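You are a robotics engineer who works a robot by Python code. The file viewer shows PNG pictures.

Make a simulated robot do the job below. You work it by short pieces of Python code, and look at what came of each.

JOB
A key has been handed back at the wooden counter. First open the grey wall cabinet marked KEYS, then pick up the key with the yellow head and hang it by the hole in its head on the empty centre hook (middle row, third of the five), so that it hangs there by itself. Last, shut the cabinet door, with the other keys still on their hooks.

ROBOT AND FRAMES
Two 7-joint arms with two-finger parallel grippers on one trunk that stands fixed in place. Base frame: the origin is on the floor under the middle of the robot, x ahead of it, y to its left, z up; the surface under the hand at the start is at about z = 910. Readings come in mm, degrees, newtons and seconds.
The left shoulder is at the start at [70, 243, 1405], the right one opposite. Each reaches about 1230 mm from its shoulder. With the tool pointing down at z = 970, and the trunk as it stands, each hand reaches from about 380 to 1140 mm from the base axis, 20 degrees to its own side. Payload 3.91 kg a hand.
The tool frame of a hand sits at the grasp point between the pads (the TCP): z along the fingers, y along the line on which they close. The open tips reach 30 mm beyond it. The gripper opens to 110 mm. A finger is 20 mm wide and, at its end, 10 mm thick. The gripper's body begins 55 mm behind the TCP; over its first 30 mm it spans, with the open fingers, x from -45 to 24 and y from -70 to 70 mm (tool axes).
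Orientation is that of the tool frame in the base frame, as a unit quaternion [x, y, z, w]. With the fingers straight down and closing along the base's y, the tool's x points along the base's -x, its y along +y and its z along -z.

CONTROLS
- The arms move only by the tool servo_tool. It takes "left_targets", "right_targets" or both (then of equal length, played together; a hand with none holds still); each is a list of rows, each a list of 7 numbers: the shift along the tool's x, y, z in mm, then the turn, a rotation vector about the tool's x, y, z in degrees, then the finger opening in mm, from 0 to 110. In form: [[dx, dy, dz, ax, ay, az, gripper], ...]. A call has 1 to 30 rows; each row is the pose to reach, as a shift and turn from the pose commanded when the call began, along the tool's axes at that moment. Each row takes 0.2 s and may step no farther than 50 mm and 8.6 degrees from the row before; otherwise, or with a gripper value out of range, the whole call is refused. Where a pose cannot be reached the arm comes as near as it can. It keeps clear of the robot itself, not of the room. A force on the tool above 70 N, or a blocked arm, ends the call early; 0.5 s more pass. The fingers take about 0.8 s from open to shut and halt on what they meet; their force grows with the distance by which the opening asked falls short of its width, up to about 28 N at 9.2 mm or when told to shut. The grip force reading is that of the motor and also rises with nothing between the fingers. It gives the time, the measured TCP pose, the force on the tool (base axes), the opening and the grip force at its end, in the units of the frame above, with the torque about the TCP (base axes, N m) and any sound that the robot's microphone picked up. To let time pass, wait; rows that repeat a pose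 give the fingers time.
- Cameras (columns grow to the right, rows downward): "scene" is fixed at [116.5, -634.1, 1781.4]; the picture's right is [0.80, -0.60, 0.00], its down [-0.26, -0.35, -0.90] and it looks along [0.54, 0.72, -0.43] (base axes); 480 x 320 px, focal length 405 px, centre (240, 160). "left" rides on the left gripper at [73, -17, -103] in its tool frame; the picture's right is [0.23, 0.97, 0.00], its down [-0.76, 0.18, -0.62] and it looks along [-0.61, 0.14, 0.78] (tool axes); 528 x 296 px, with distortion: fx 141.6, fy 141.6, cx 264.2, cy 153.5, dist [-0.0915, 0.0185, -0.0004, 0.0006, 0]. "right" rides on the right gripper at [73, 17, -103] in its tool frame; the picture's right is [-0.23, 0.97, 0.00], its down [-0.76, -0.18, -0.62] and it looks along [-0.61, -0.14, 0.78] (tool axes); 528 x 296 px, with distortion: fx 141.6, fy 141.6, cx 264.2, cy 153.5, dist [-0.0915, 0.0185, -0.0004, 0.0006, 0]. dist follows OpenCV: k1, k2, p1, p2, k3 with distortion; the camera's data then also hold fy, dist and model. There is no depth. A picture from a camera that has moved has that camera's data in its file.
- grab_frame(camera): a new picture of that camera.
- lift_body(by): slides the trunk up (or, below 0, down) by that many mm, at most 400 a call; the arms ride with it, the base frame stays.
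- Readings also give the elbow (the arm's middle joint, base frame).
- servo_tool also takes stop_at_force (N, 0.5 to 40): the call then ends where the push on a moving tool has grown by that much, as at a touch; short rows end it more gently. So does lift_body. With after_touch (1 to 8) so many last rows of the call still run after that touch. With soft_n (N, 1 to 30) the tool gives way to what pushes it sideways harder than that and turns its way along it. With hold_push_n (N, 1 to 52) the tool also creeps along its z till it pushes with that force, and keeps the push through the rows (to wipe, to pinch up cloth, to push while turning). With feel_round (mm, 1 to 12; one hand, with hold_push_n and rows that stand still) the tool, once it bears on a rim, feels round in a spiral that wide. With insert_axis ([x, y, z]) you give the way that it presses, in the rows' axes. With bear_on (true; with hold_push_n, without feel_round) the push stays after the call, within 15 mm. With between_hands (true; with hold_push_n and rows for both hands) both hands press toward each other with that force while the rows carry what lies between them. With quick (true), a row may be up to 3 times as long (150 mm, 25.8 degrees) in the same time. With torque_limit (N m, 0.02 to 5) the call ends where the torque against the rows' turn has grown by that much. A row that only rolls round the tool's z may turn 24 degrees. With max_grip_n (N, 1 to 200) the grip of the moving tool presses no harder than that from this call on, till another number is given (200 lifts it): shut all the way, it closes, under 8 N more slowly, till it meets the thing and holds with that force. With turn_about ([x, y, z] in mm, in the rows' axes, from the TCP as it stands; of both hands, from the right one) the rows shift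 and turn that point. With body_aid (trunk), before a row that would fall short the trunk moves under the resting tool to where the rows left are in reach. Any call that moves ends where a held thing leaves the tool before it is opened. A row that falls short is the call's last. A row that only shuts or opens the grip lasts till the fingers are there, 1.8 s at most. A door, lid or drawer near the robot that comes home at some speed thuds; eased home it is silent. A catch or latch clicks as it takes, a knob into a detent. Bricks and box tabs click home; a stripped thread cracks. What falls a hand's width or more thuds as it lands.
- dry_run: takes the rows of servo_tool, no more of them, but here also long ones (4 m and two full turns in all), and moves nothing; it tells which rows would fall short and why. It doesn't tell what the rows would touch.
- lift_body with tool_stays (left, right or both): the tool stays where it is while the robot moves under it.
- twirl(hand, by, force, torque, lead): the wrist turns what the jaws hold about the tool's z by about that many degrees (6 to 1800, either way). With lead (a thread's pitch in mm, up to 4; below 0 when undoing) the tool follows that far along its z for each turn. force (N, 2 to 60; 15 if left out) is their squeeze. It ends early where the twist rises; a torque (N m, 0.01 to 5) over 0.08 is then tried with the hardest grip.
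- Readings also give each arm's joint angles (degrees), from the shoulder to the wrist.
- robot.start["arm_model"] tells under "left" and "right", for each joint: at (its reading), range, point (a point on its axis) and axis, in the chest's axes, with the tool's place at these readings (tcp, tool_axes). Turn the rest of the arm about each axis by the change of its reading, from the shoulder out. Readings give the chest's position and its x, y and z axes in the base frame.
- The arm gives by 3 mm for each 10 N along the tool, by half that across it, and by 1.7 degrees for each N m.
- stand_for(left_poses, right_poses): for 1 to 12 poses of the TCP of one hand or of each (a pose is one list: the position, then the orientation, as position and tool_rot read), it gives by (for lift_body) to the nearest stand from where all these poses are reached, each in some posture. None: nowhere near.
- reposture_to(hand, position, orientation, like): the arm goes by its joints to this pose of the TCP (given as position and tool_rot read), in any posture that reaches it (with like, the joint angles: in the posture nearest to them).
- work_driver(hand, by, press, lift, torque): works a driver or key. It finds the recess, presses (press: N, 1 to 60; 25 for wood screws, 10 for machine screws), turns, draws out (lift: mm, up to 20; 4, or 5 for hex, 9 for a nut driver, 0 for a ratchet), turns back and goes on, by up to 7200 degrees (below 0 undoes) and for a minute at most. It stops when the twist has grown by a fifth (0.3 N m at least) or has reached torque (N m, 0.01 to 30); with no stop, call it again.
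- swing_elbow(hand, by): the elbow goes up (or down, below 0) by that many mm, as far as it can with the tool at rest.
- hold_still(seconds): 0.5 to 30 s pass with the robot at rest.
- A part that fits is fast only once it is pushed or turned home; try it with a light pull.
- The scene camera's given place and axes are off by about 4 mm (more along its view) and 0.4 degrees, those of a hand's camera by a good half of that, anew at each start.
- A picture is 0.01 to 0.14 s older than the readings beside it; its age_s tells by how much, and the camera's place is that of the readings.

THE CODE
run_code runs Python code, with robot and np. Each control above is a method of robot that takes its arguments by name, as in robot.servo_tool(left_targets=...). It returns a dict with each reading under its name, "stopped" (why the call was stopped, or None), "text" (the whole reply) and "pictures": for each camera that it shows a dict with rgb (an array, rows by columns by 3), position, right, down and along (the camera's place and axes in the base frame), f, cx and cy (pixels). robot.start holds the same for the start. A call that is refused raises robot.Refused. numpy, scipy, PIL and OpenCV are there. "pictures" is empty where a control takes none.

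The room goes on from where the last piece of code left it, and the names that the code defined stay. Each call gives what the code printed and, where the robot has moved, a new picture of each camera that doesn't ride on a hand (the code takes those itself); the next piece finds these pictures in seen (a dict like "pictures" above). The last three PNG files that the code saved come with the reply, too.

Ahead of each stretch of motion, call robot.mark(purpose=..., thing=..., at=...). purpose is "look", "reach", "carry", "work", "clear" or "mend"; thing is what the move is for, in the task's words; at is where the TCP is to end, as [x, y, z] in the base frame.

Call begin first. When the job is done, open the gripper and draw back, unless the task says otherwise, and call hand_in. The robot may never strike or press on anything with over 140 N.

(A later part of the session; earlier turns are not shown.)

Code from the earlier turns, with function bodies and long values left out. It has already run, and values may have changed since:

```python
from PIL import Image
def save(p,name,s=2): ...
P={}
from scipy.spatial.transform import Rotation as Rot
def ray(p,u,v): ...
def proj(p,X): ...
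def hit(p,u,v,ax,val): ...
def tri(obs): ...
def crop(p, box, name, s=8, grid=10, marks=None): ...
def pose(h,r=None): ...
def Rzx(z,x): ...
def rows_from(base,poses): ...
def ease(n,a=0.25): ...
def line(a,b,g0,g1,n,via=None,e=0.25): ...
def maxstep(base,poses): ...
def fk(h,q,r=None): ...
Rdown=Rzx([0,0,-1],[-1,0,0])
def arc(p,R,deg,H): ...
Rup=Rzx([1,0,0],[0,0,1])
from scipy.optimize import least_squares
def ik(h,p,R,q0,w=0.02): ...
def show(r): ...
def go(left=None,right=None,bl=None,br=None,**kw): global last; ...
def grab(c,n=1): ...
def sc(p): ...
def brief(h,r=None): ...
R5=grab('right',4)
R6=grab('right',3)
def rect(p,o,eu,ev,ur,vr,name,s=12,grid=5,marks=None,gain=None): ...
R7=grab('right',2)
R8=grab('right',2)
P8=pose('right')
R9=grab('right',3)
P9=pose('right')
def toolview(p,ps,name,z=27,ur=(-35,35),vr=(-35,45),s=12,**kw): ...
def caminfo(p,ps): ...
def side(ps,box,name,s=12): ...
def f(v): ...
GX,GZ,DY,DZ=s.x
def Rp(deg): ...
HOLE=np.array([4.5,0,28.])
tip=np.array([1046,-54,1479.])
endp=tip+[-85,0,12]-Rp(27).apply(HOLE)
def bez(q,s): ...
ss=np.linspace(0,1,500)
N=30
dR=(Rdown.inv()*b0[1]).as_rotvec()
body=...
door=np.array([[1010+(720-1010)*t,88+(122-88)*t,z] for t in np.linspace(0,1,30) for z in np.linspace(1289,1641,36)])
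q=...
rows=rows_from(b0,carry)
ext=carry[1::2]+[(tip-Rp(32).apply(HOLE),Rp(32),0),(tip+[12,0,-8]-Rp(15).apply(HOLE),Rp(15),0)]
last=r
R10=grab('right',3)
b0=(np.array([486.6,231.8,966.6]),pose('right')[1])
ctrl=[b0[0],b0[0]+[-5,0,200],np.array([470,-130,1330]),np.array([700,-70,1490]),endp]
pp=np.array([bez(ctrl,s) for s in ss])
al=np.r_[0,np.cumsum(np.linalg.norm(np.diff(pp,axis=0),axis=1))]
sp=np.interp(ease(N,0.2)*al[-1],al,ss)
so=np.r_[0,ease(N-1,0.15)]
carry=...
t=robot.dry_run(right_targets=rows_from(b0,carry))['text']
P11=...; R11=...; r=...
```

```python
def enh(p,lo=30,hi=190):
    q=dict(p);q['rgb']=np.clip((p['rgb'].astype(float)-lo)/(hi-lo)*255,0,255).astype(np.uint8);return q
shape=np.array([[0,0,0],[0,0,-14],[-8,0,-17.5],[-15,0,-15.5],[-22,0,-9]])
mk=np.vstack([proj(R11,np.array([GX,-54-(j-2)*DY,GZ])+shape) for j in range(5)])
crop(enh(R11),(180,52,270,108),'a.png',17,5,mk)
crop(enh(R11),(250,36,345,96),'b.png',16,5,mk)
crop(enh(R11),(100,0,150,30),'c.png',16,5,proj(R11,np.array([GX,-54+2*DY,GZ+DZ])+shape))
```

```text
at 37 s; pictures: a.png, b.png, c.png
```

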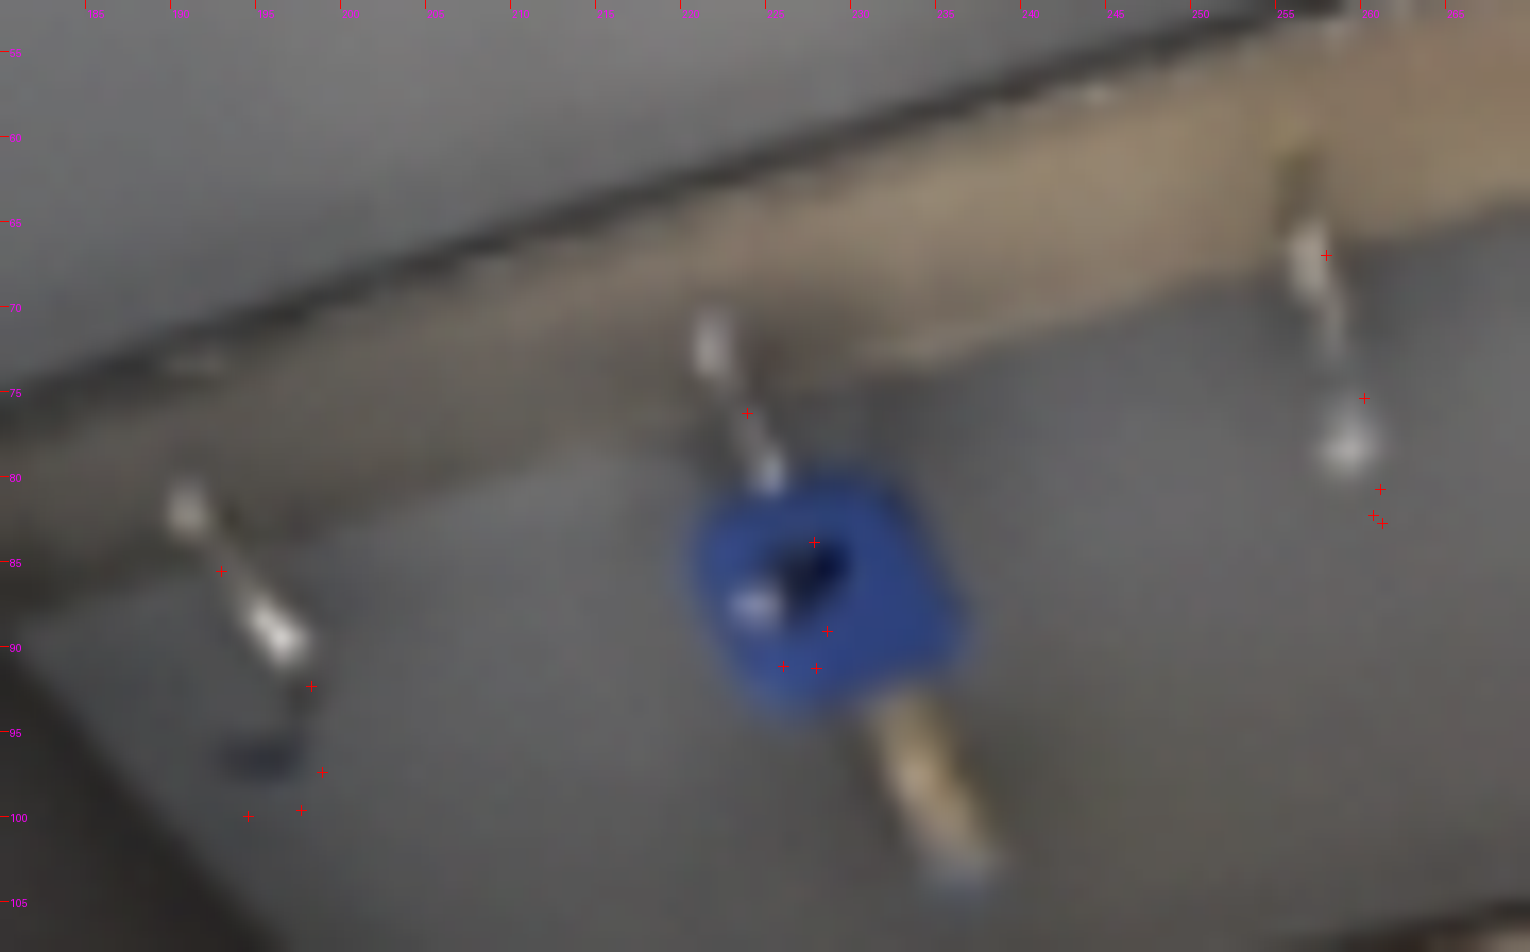

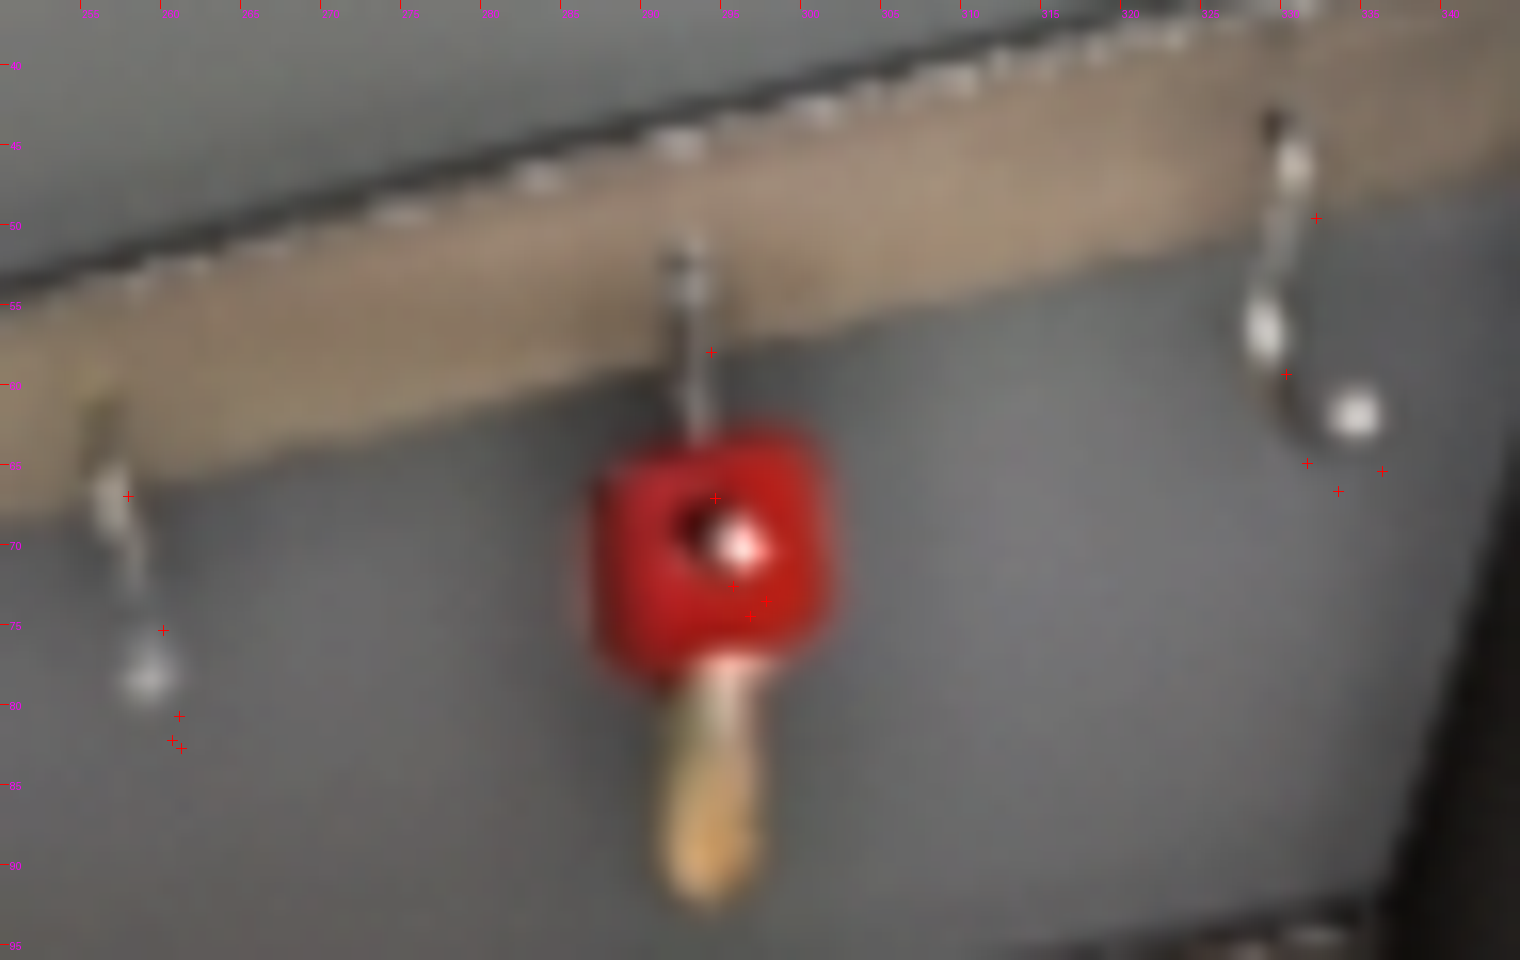

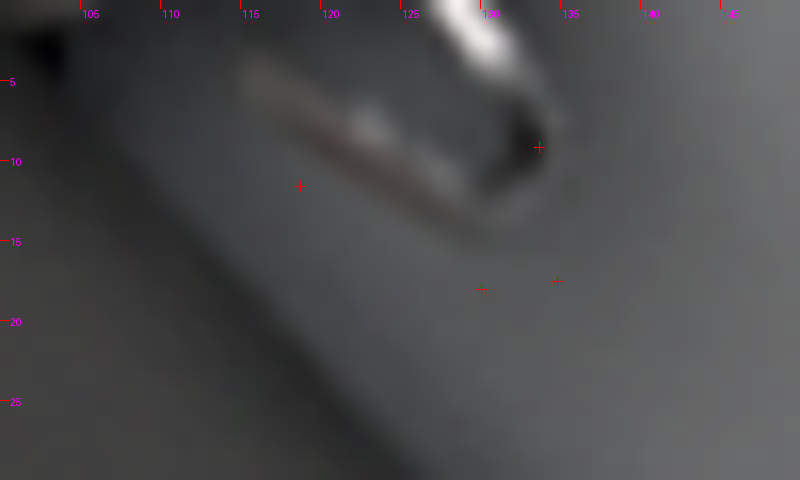

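```python
T11={(1,0):(193.8,96.3),(1,1):(224.4,87.5),(1,2):(259.3,78.2),(1,3):(296.3,69.9),(1,4):(334.7,61.8),(0,0):(116.5,5.4),(2,4):(322.3,113.3)}
def gp(v,i,j,dy=None,dz=None): return np.array([v[0],v[1]-(j-2)*(dy or DY),v[2]-(i-1)*(dz or DZ)])
def fitgrid(p,T):
    s=least_squares(lambda v:np.concatenate([proj(p,gp(v,i,j))[0]-uv for (i,j),uv in T.items()]),tip);return s.x,s.fun.reshape(-1,2)
t11,res=fitgrid(R11,T11);print(t11,res)
print(fitgrid(R11,{k:v for k,v in T11.items() if k[0]==1}))
print(caminfo(R11,P11))
rect(enh(R11,20,140),gp(t11,0,0),[1,0,0],[0,0,-1],(-8,32),(-14,18),'a.png',s=22);
rect(enh(R11,20,140),gp(t11,1,4),[1,0,0],[0,0,-1],(-8,32),(-14,18),'b.png',s=22);
side([R10,enh(R11,0,150)],(235,105,300,170),'c.png')
```

```text
[1051.141  -52.867 1481.621] [[-0.288  0.167]
 [ 0.377  0.053]
 [-0.03   0.315]
 [-0.062 -0.158]
 [-0.122 -0.268]
 [ 0.063 -0.073]
 [ 0.051  0.06 ]]
(array([1051.195,  -52.909, 1481.594]), array([[-0.248,  0.147],
       [ 0.413,  0.035],
       [-0.   ,  0.299],
       [-0.039, -0.172],
       [-0.108, -0.28 ]]))
(array([  73.911,   16.781, -103.892]), array([-0.226,  0.974, -0.001]), array([-0.607, -0.141,  0.782]))
at 37 s; pictures: a.png, b.png, c.png
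```

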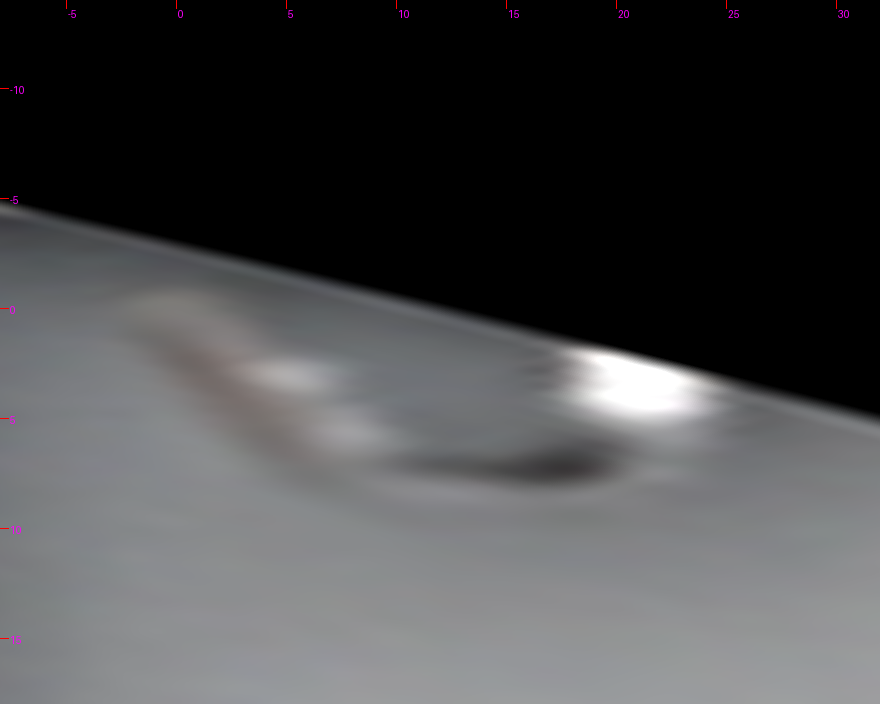

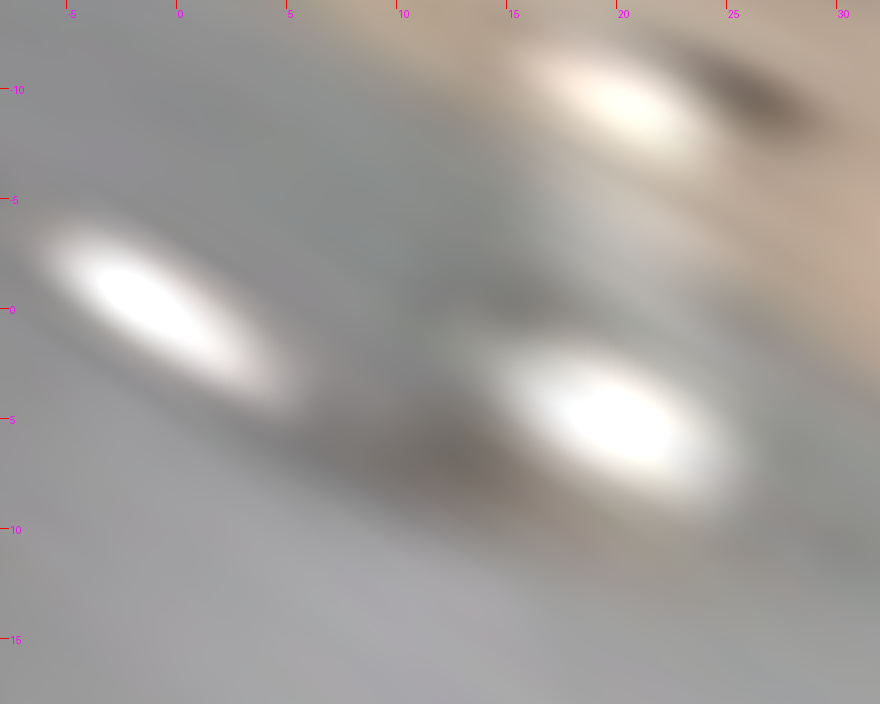

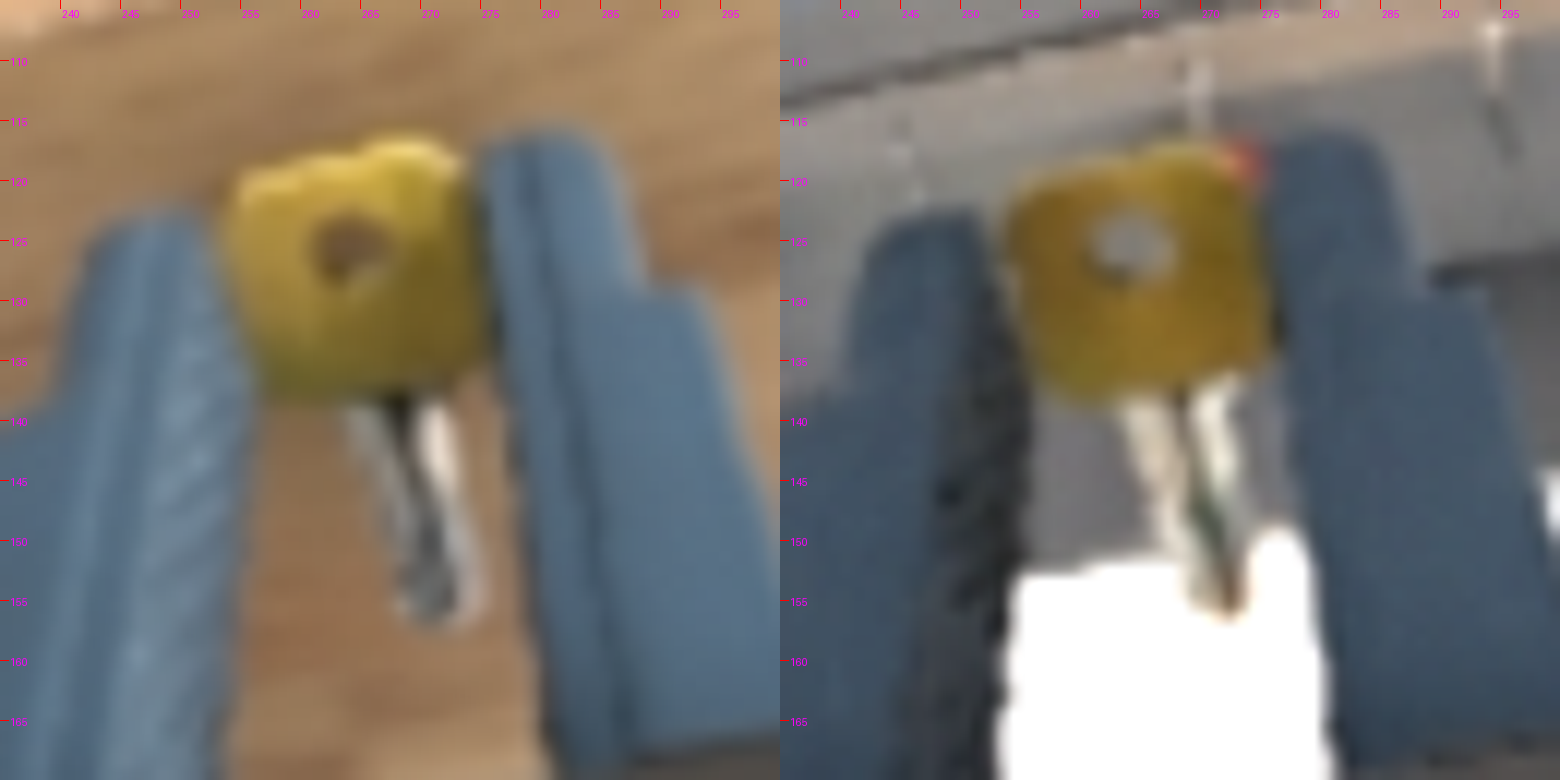

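```python
ci=[caminfo(*a) for a in [(R8,P8),(R9,P9),(P['right'],pose('right',robot.start)),(R11,P11)]]
al_=np.array([-0.607,-0.141,0.782]);al_/=np.linalg.norm(al_);rt_=np.array([-0.2262,0.9741,0.]);rt_-=al_*(rt_@al_);rt_/=np.linalg.norm(rt_)
CT=dict(position=np.array([73.4,17,-103.2]),right=rt_,along=al_,down=np.cross(al_,rt_))
def tc(p):
    q=dict(p);q.update(CT);return q
ims=[]
for p_,w in [(P['right'],109.8),(R5,60.0),(R6,48.1),(R7,36.8),(R10,22.2)]:
    row=[]
    for sy in (-1,1):
        rect(tc(p_),[0,sy*w/2,30],[0,1,0],[-1,0,0],(-16,6) if sy<0 else (-6,16),(-18,16),'/tmp/t.bmp',s=13,grid=2,marks=[(0,-10),(0,10),(sy*10,-10)]);row.append(np.array(Image.open('/tmp/t.bmp')))
    ims.append(np.vstack(row))
Image.fromarray(np.hstack(ims)).save('a.png')
# counter plane height as the hand camera sees it (texture match between views)
from scipy.ndimage import gaussian_filter
def tex(p,z,sh=(0,0)):
    a=rect(p,[sh[0],sh[1],z],[0,1,0],[1,0,0],(60,420),(466,505),None,s=1)[0].astype(float).mean(2)
    a=gaussian_filter(a,1.2)-gaussian_filter(a,6);return np.hstack([a[:,:110],a[:,240:]])
from scipy.optimize import minimize
for A,B in [(R6,R8),(R6,R7),(R6,R9),(R10,R9)]:
    def c(v):
        a=tex(A,v[0]);b=tex(B,v[0],v[1:]);return -np.corrcoef(a.ravel(),b.ravel())[0,1]
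    s=minimize(c,[911,0,0],method='Nelder-Mead',options=dict(initial_simplex=[[911,0,0],[915,0,0],[911,1,0],[911,0,1]]));print(s.x,s.fun,A['position'][2],B['position'][2])
```

```text
[912.201  -2.169  -0.132] -0.9538890931386741 1087.8 1044.0
[909.709   0.163   0.974] -0.9593322115199877 1087.8 1052.8
[915.961  -0.422  -0.541] -0.9598330196548489 1087.8 1046.5
[922.852  -0.513   0.292] -0.9771859300414746 1069.7 1046.5
at 37 s; pictures: a.png
```

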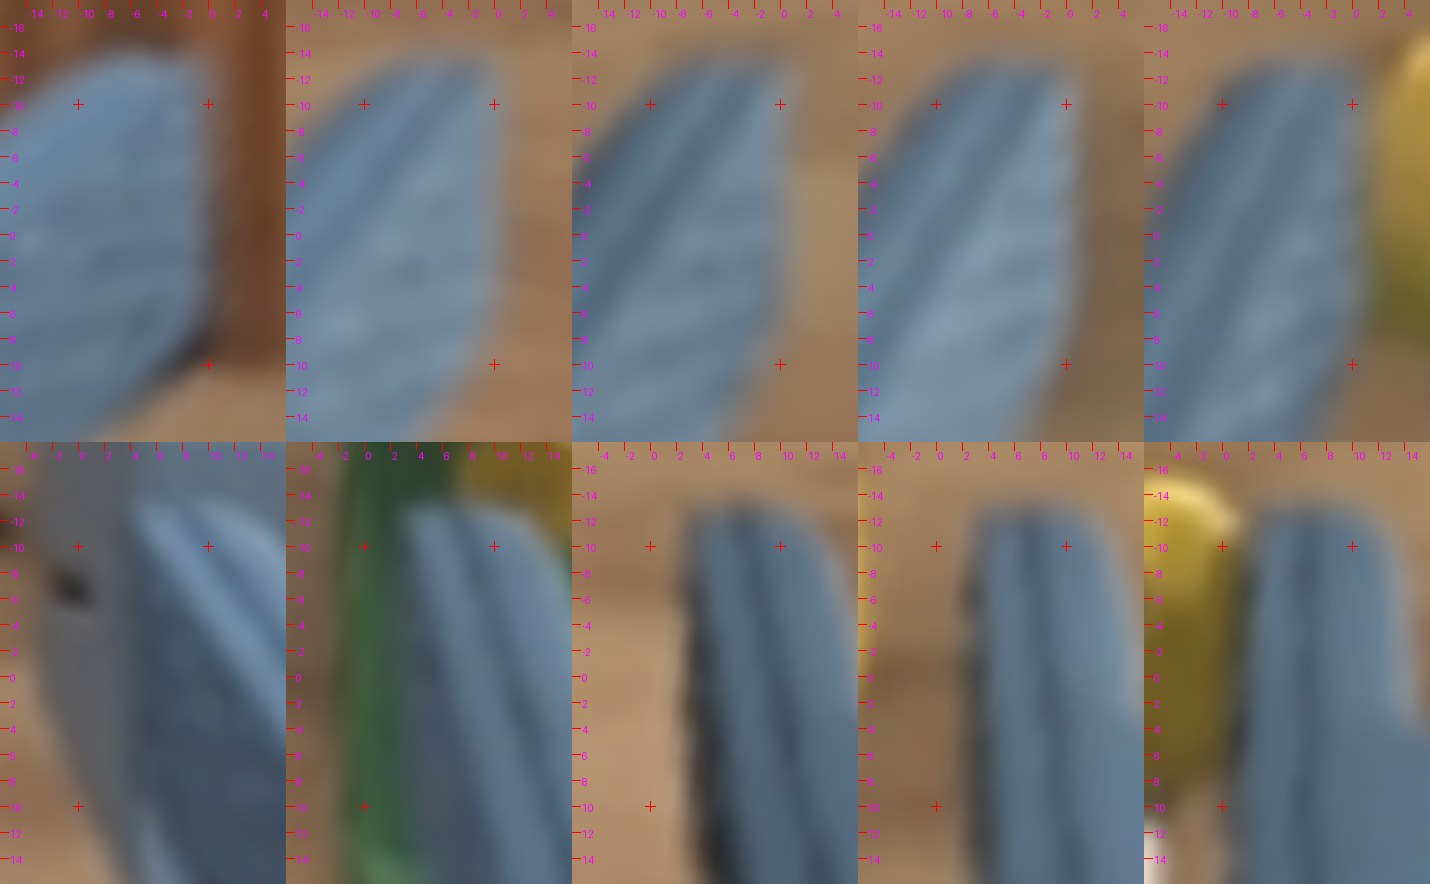

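```python
HP=(264.4,125.5)
HOLE=hit(tc(R11),*HP,2,25.);vd=ray(tc(R11),*HP)[1];print(HOLE,vd)
def toolpose_from_cam(p):
    Mc=np.stack([p['right'],p['down'],p['along']],1);Mt=np.stack([CT['right'],CT['down'],CT['along']],1)
    R=Rot.from_matrix(Mc@Mt.T);return p['position']-R.apply(CT['position']),R
b=toolpose_from_cam(R11);print(b[0],b[1].as_quat())
R_=Rp(32);tg=t11-R_.apply(HOLE+14*vd);print(tg)
robot.mark(purpose='carry',thing='key with the yellow head, to the centre hook',at=list(t11+[11,0,-8]-Rp(20).apply(HOLE)))
r=go(right=line(b,(tg,R_),0,0,8,e=0.35)+[(tg,R_,0)],br=b);brief('right')
R12=grab('right',4);P12=pose('right');save(R12,'a.png',2)
mk=np.vstack([proj(R12,gp(t11,i,j)) for j in range(5) for i in range(3)]);print(mk)
crop(enh(R12,10,160),(170,95,280,165),'b.png',14,5,mk)
crop(enh(R12,10,160),(250,80,360,150),'c.png',14,5,mk)
```

```text
[ 8.823  2.2   25.   ] [-0.447 -0.103  0.888]
[ 932.872  -51.745 1499.938] [ 0.853  0.002  0.522 -0.001]
[1018.037  -52.102 1499.29 ]
38.7 None {'position': [1018.0, -54.3, 1500.8], 'tool_rot': [0.873, -0.001, 0.489, -0.001], 'force': [0.4, -0.7, -0.5], 'moment': [0.02, 0.0, 0.0], 'gripper_width': 22.2, 'grasp_force': 16.5, 'joint angles': [93.6, 26.1, -73.3, 85.2, -137.9, 75.6, 57.9], 'elbow': [568.4, -449.3, 1450.6]} {}
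[[  42.888   68.426]
 [ 183.896  144.179]
 [ 223.648  165.562]
 [ 121.377   41.177]
 [ 221.683  135.657]
 [ 249.165  161.071]
 [ 216.391    2.288]
 [ 264.982  126.328]
 [ 276.504  156.222]
 [ 343.776  -43.923]
 [ 312.393  116.652]
 [ 305.242  151.085]
 [ 704.145 -303.278]
 [ 361.457  107.183]
 [ 334.801  145.758]]
at 39 s; pictures: scene, a.png, b.png, c.png
```

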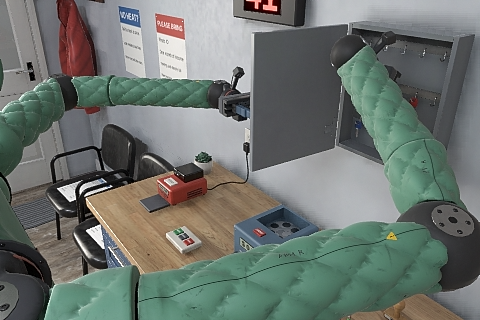

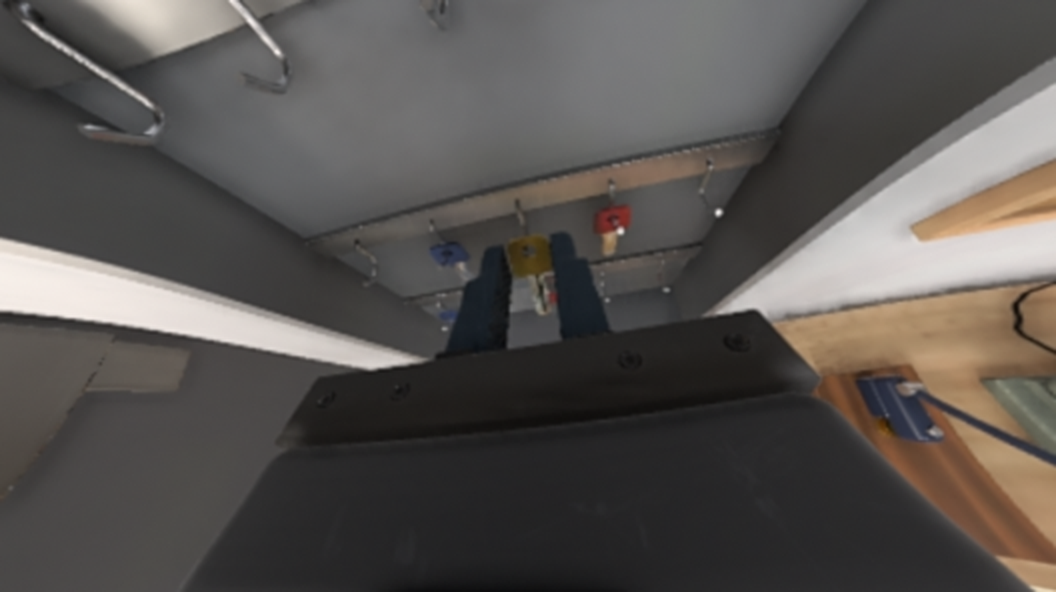

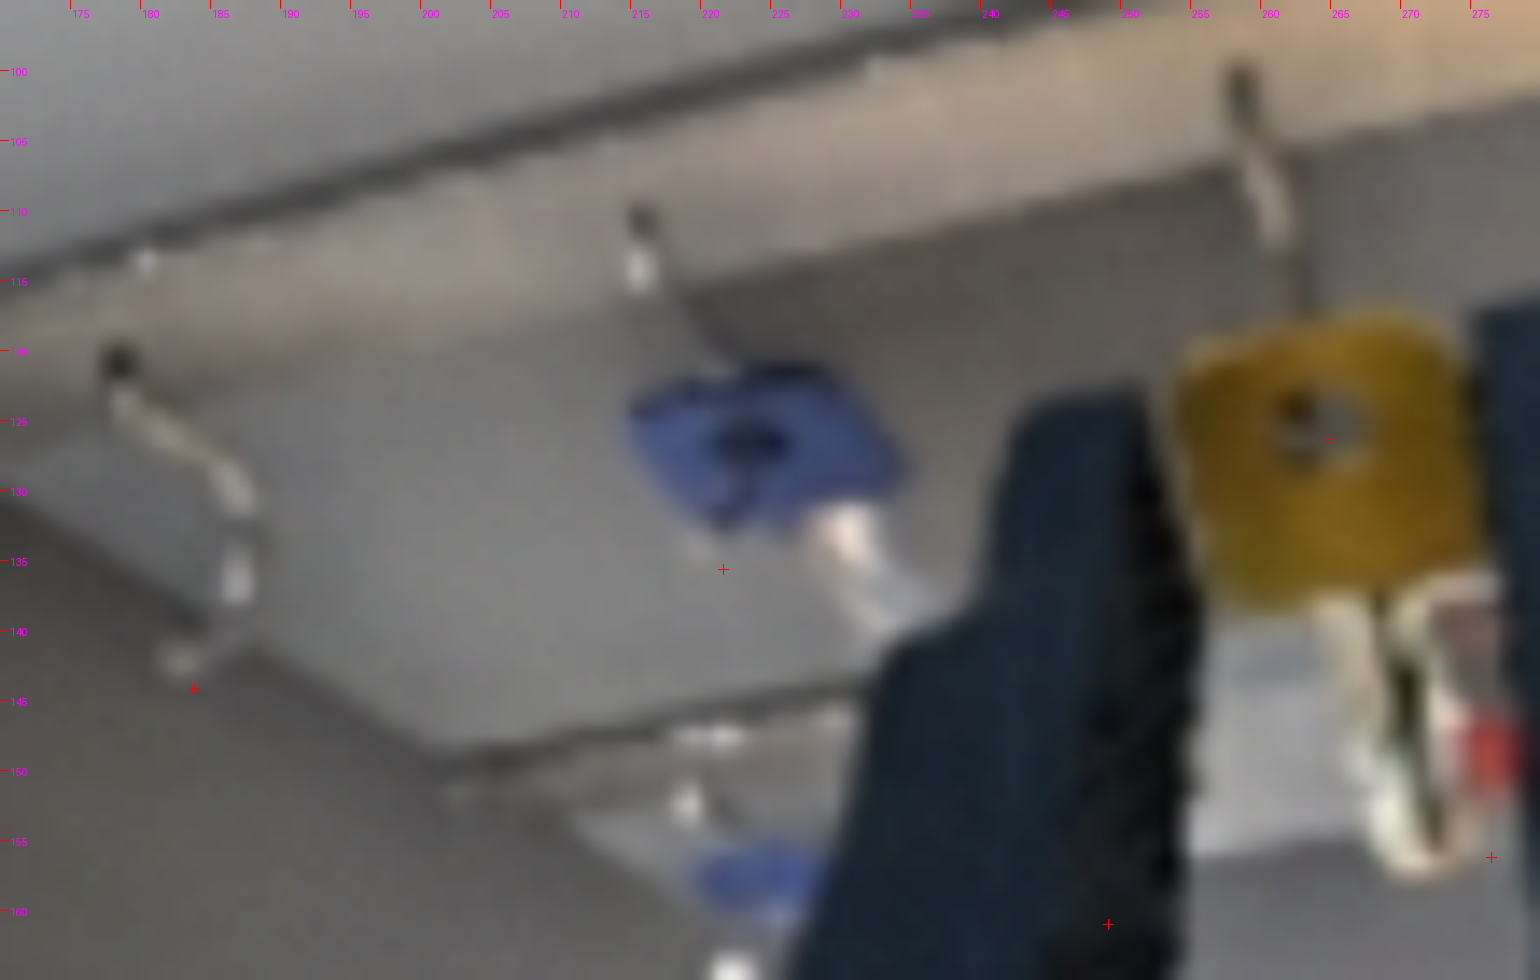

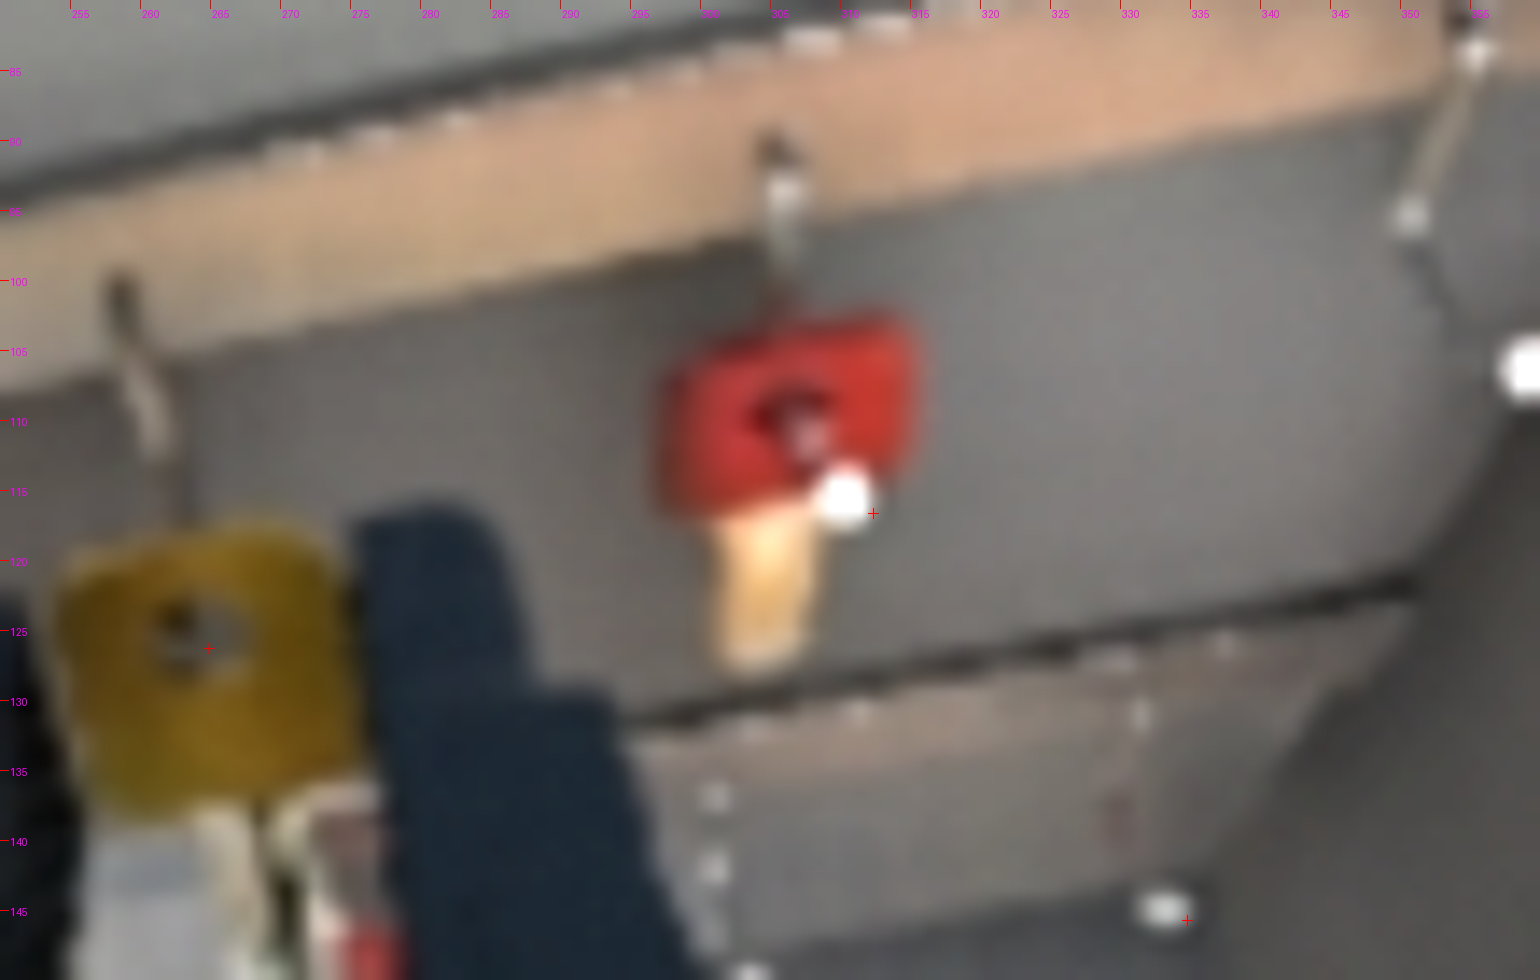

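```python
T12={(1,0):(182.9,142.2),(1,1):(220.0,134.0),(1,3):(310.3,115.4),(1,4):(359.3,106.3),(2,4):(333.2,144.9),(2,0):(222.3,164.5)}
t12,res=fitgrid(R12,T12);print(t12,res, proj(R12,t12))
T12b=dict(T12);T12b[(0,0)]=(41,64.5);T12b[(0,1)]=(121.5,38)
print(fitgrid(R12,T12b))
b=toolpose_from_cam(R12);print(b[0],b[1].as_quat(),b[1].apply([0,0,1]),'hole',b[0]+b[1].apply(HOLE),'tip-hole',t12-b[0]-b[1].apply(HOLE))
rect(enh(R12,20,170),gp(t12,0,0),[1,0,0],[0,0,-1],(-8,34),(-16,14),'a.png',s=22,grid=2);
rect(enh(R12,20,170),gp(t12,0,1),[1,0,0],[0,0,-1],(-8,34),(-16,14),'b.png',s=22,grid=2);
crop(enh(R12,20,170),(25,15,155,85),'c.png',11,5)
```

```text
[1053.322  -51.037 1481.793] [[-0.173  0.631]
 [ 0.178  0.267]
 [-0.099 -0.193]
 [-0.268 -0.57 ]
 [ 0.223 -0.124]
 [ 0.422  0.117]] [[263.115 124.905]]
(array([1053.641,  -51.547, 1481.988]), array([[ 0.081,  0.262],
       [ 0.494, -0.135],
       [ 0.323, -0.637],
       [ 0.176, -1.021],
       [ 0.491, -0.385],
       [ 0.612, -0.108],
       [ 0.678,  0.608],
       [-1.618,  0.182]]))
[1018.452  -51.829 1500.156] [ 0.873 -0.001  0.488 -0.002] [ 0.851  0.003 -0.525] hole [1044.366  -53.986 1494.545] tip-hole [  8.956   2.949 -12.752]
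at 39 s; pictures: a.png, b.png, c.png
```

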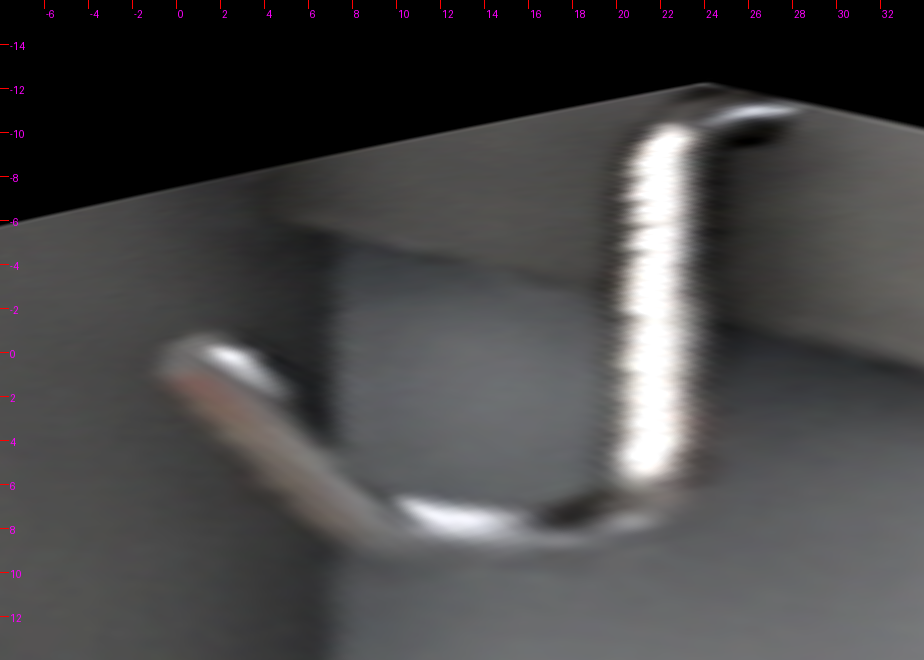

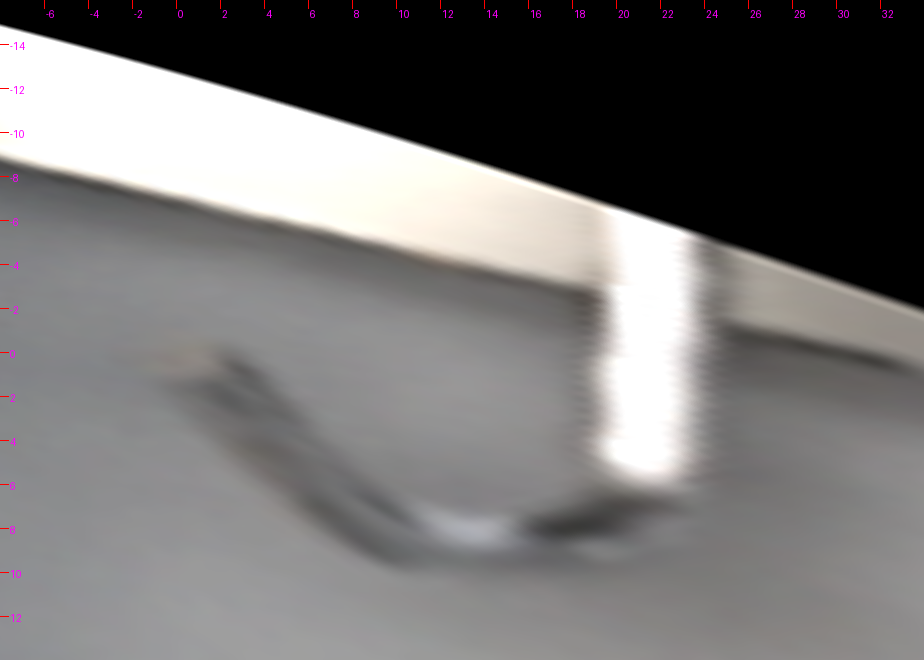

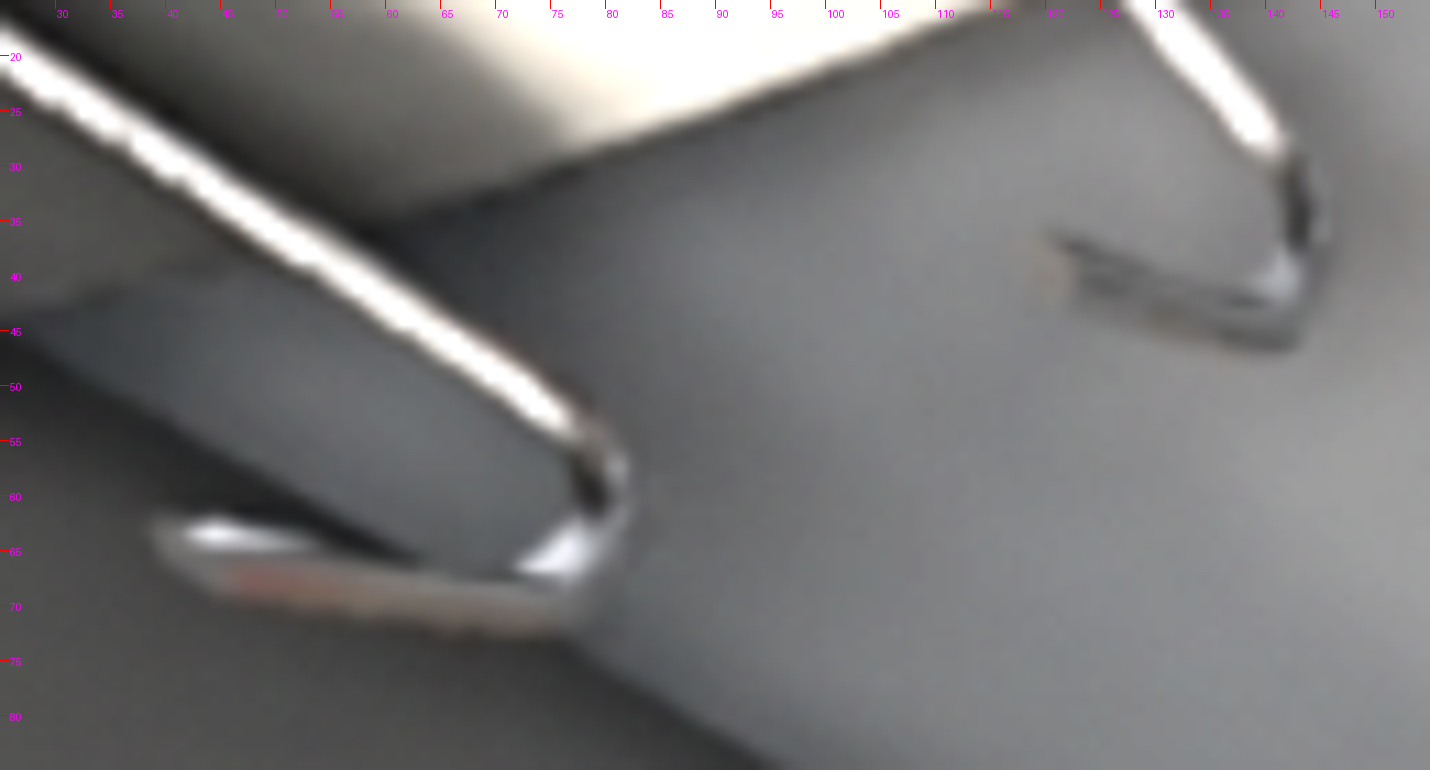

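```python
h0=b[0]+b[1].apply(HOLE)
wd=np.array([np.cos(np.radians(41)),0,-np.sin(np.radians(41))])
d=t12-4*wd-h0;print(d)
r=go(right=[(b[0]+d*s,b[1],0) for s in (0.25,0.6,0.88,1)],br=b);brief('right')
R13=grab('right',4)
mk=np.vstack([proj(R13,gp(t12,i,j)) for j in range(5) for i in range(3)])
crop(enh(R13,10,160),(165,95,275,170),'b.png',14,5,mk)
crop(enh(R13,10,160),(250,85,375,155),'c.png',12,5,mk)
crop(enh(R13,10,110),(250,110,280,140),'a.png',24,2)
```

```text
[  5.937   2.949 -10.127]
39.7 None {'position': [1023.2, -50.5, 1490.7], 'tool_rot': [0.873, 0.0, 0.488, -0.001], 'force': [-0.4, -0.7, -0.4], 'moment': [-0.02, -0.01, 0.01], 'gripper_width': 22.2, 'grasp_force': 16.2, 'joint angles': [93.1, 25.6, -73.5, 84.4, -138.5, 75.0, 58.1], 'elbow': [570.6, -442.2, 1446.2]} {}
at 40 s; pictures: scene, b.png, c.png, a.png
```

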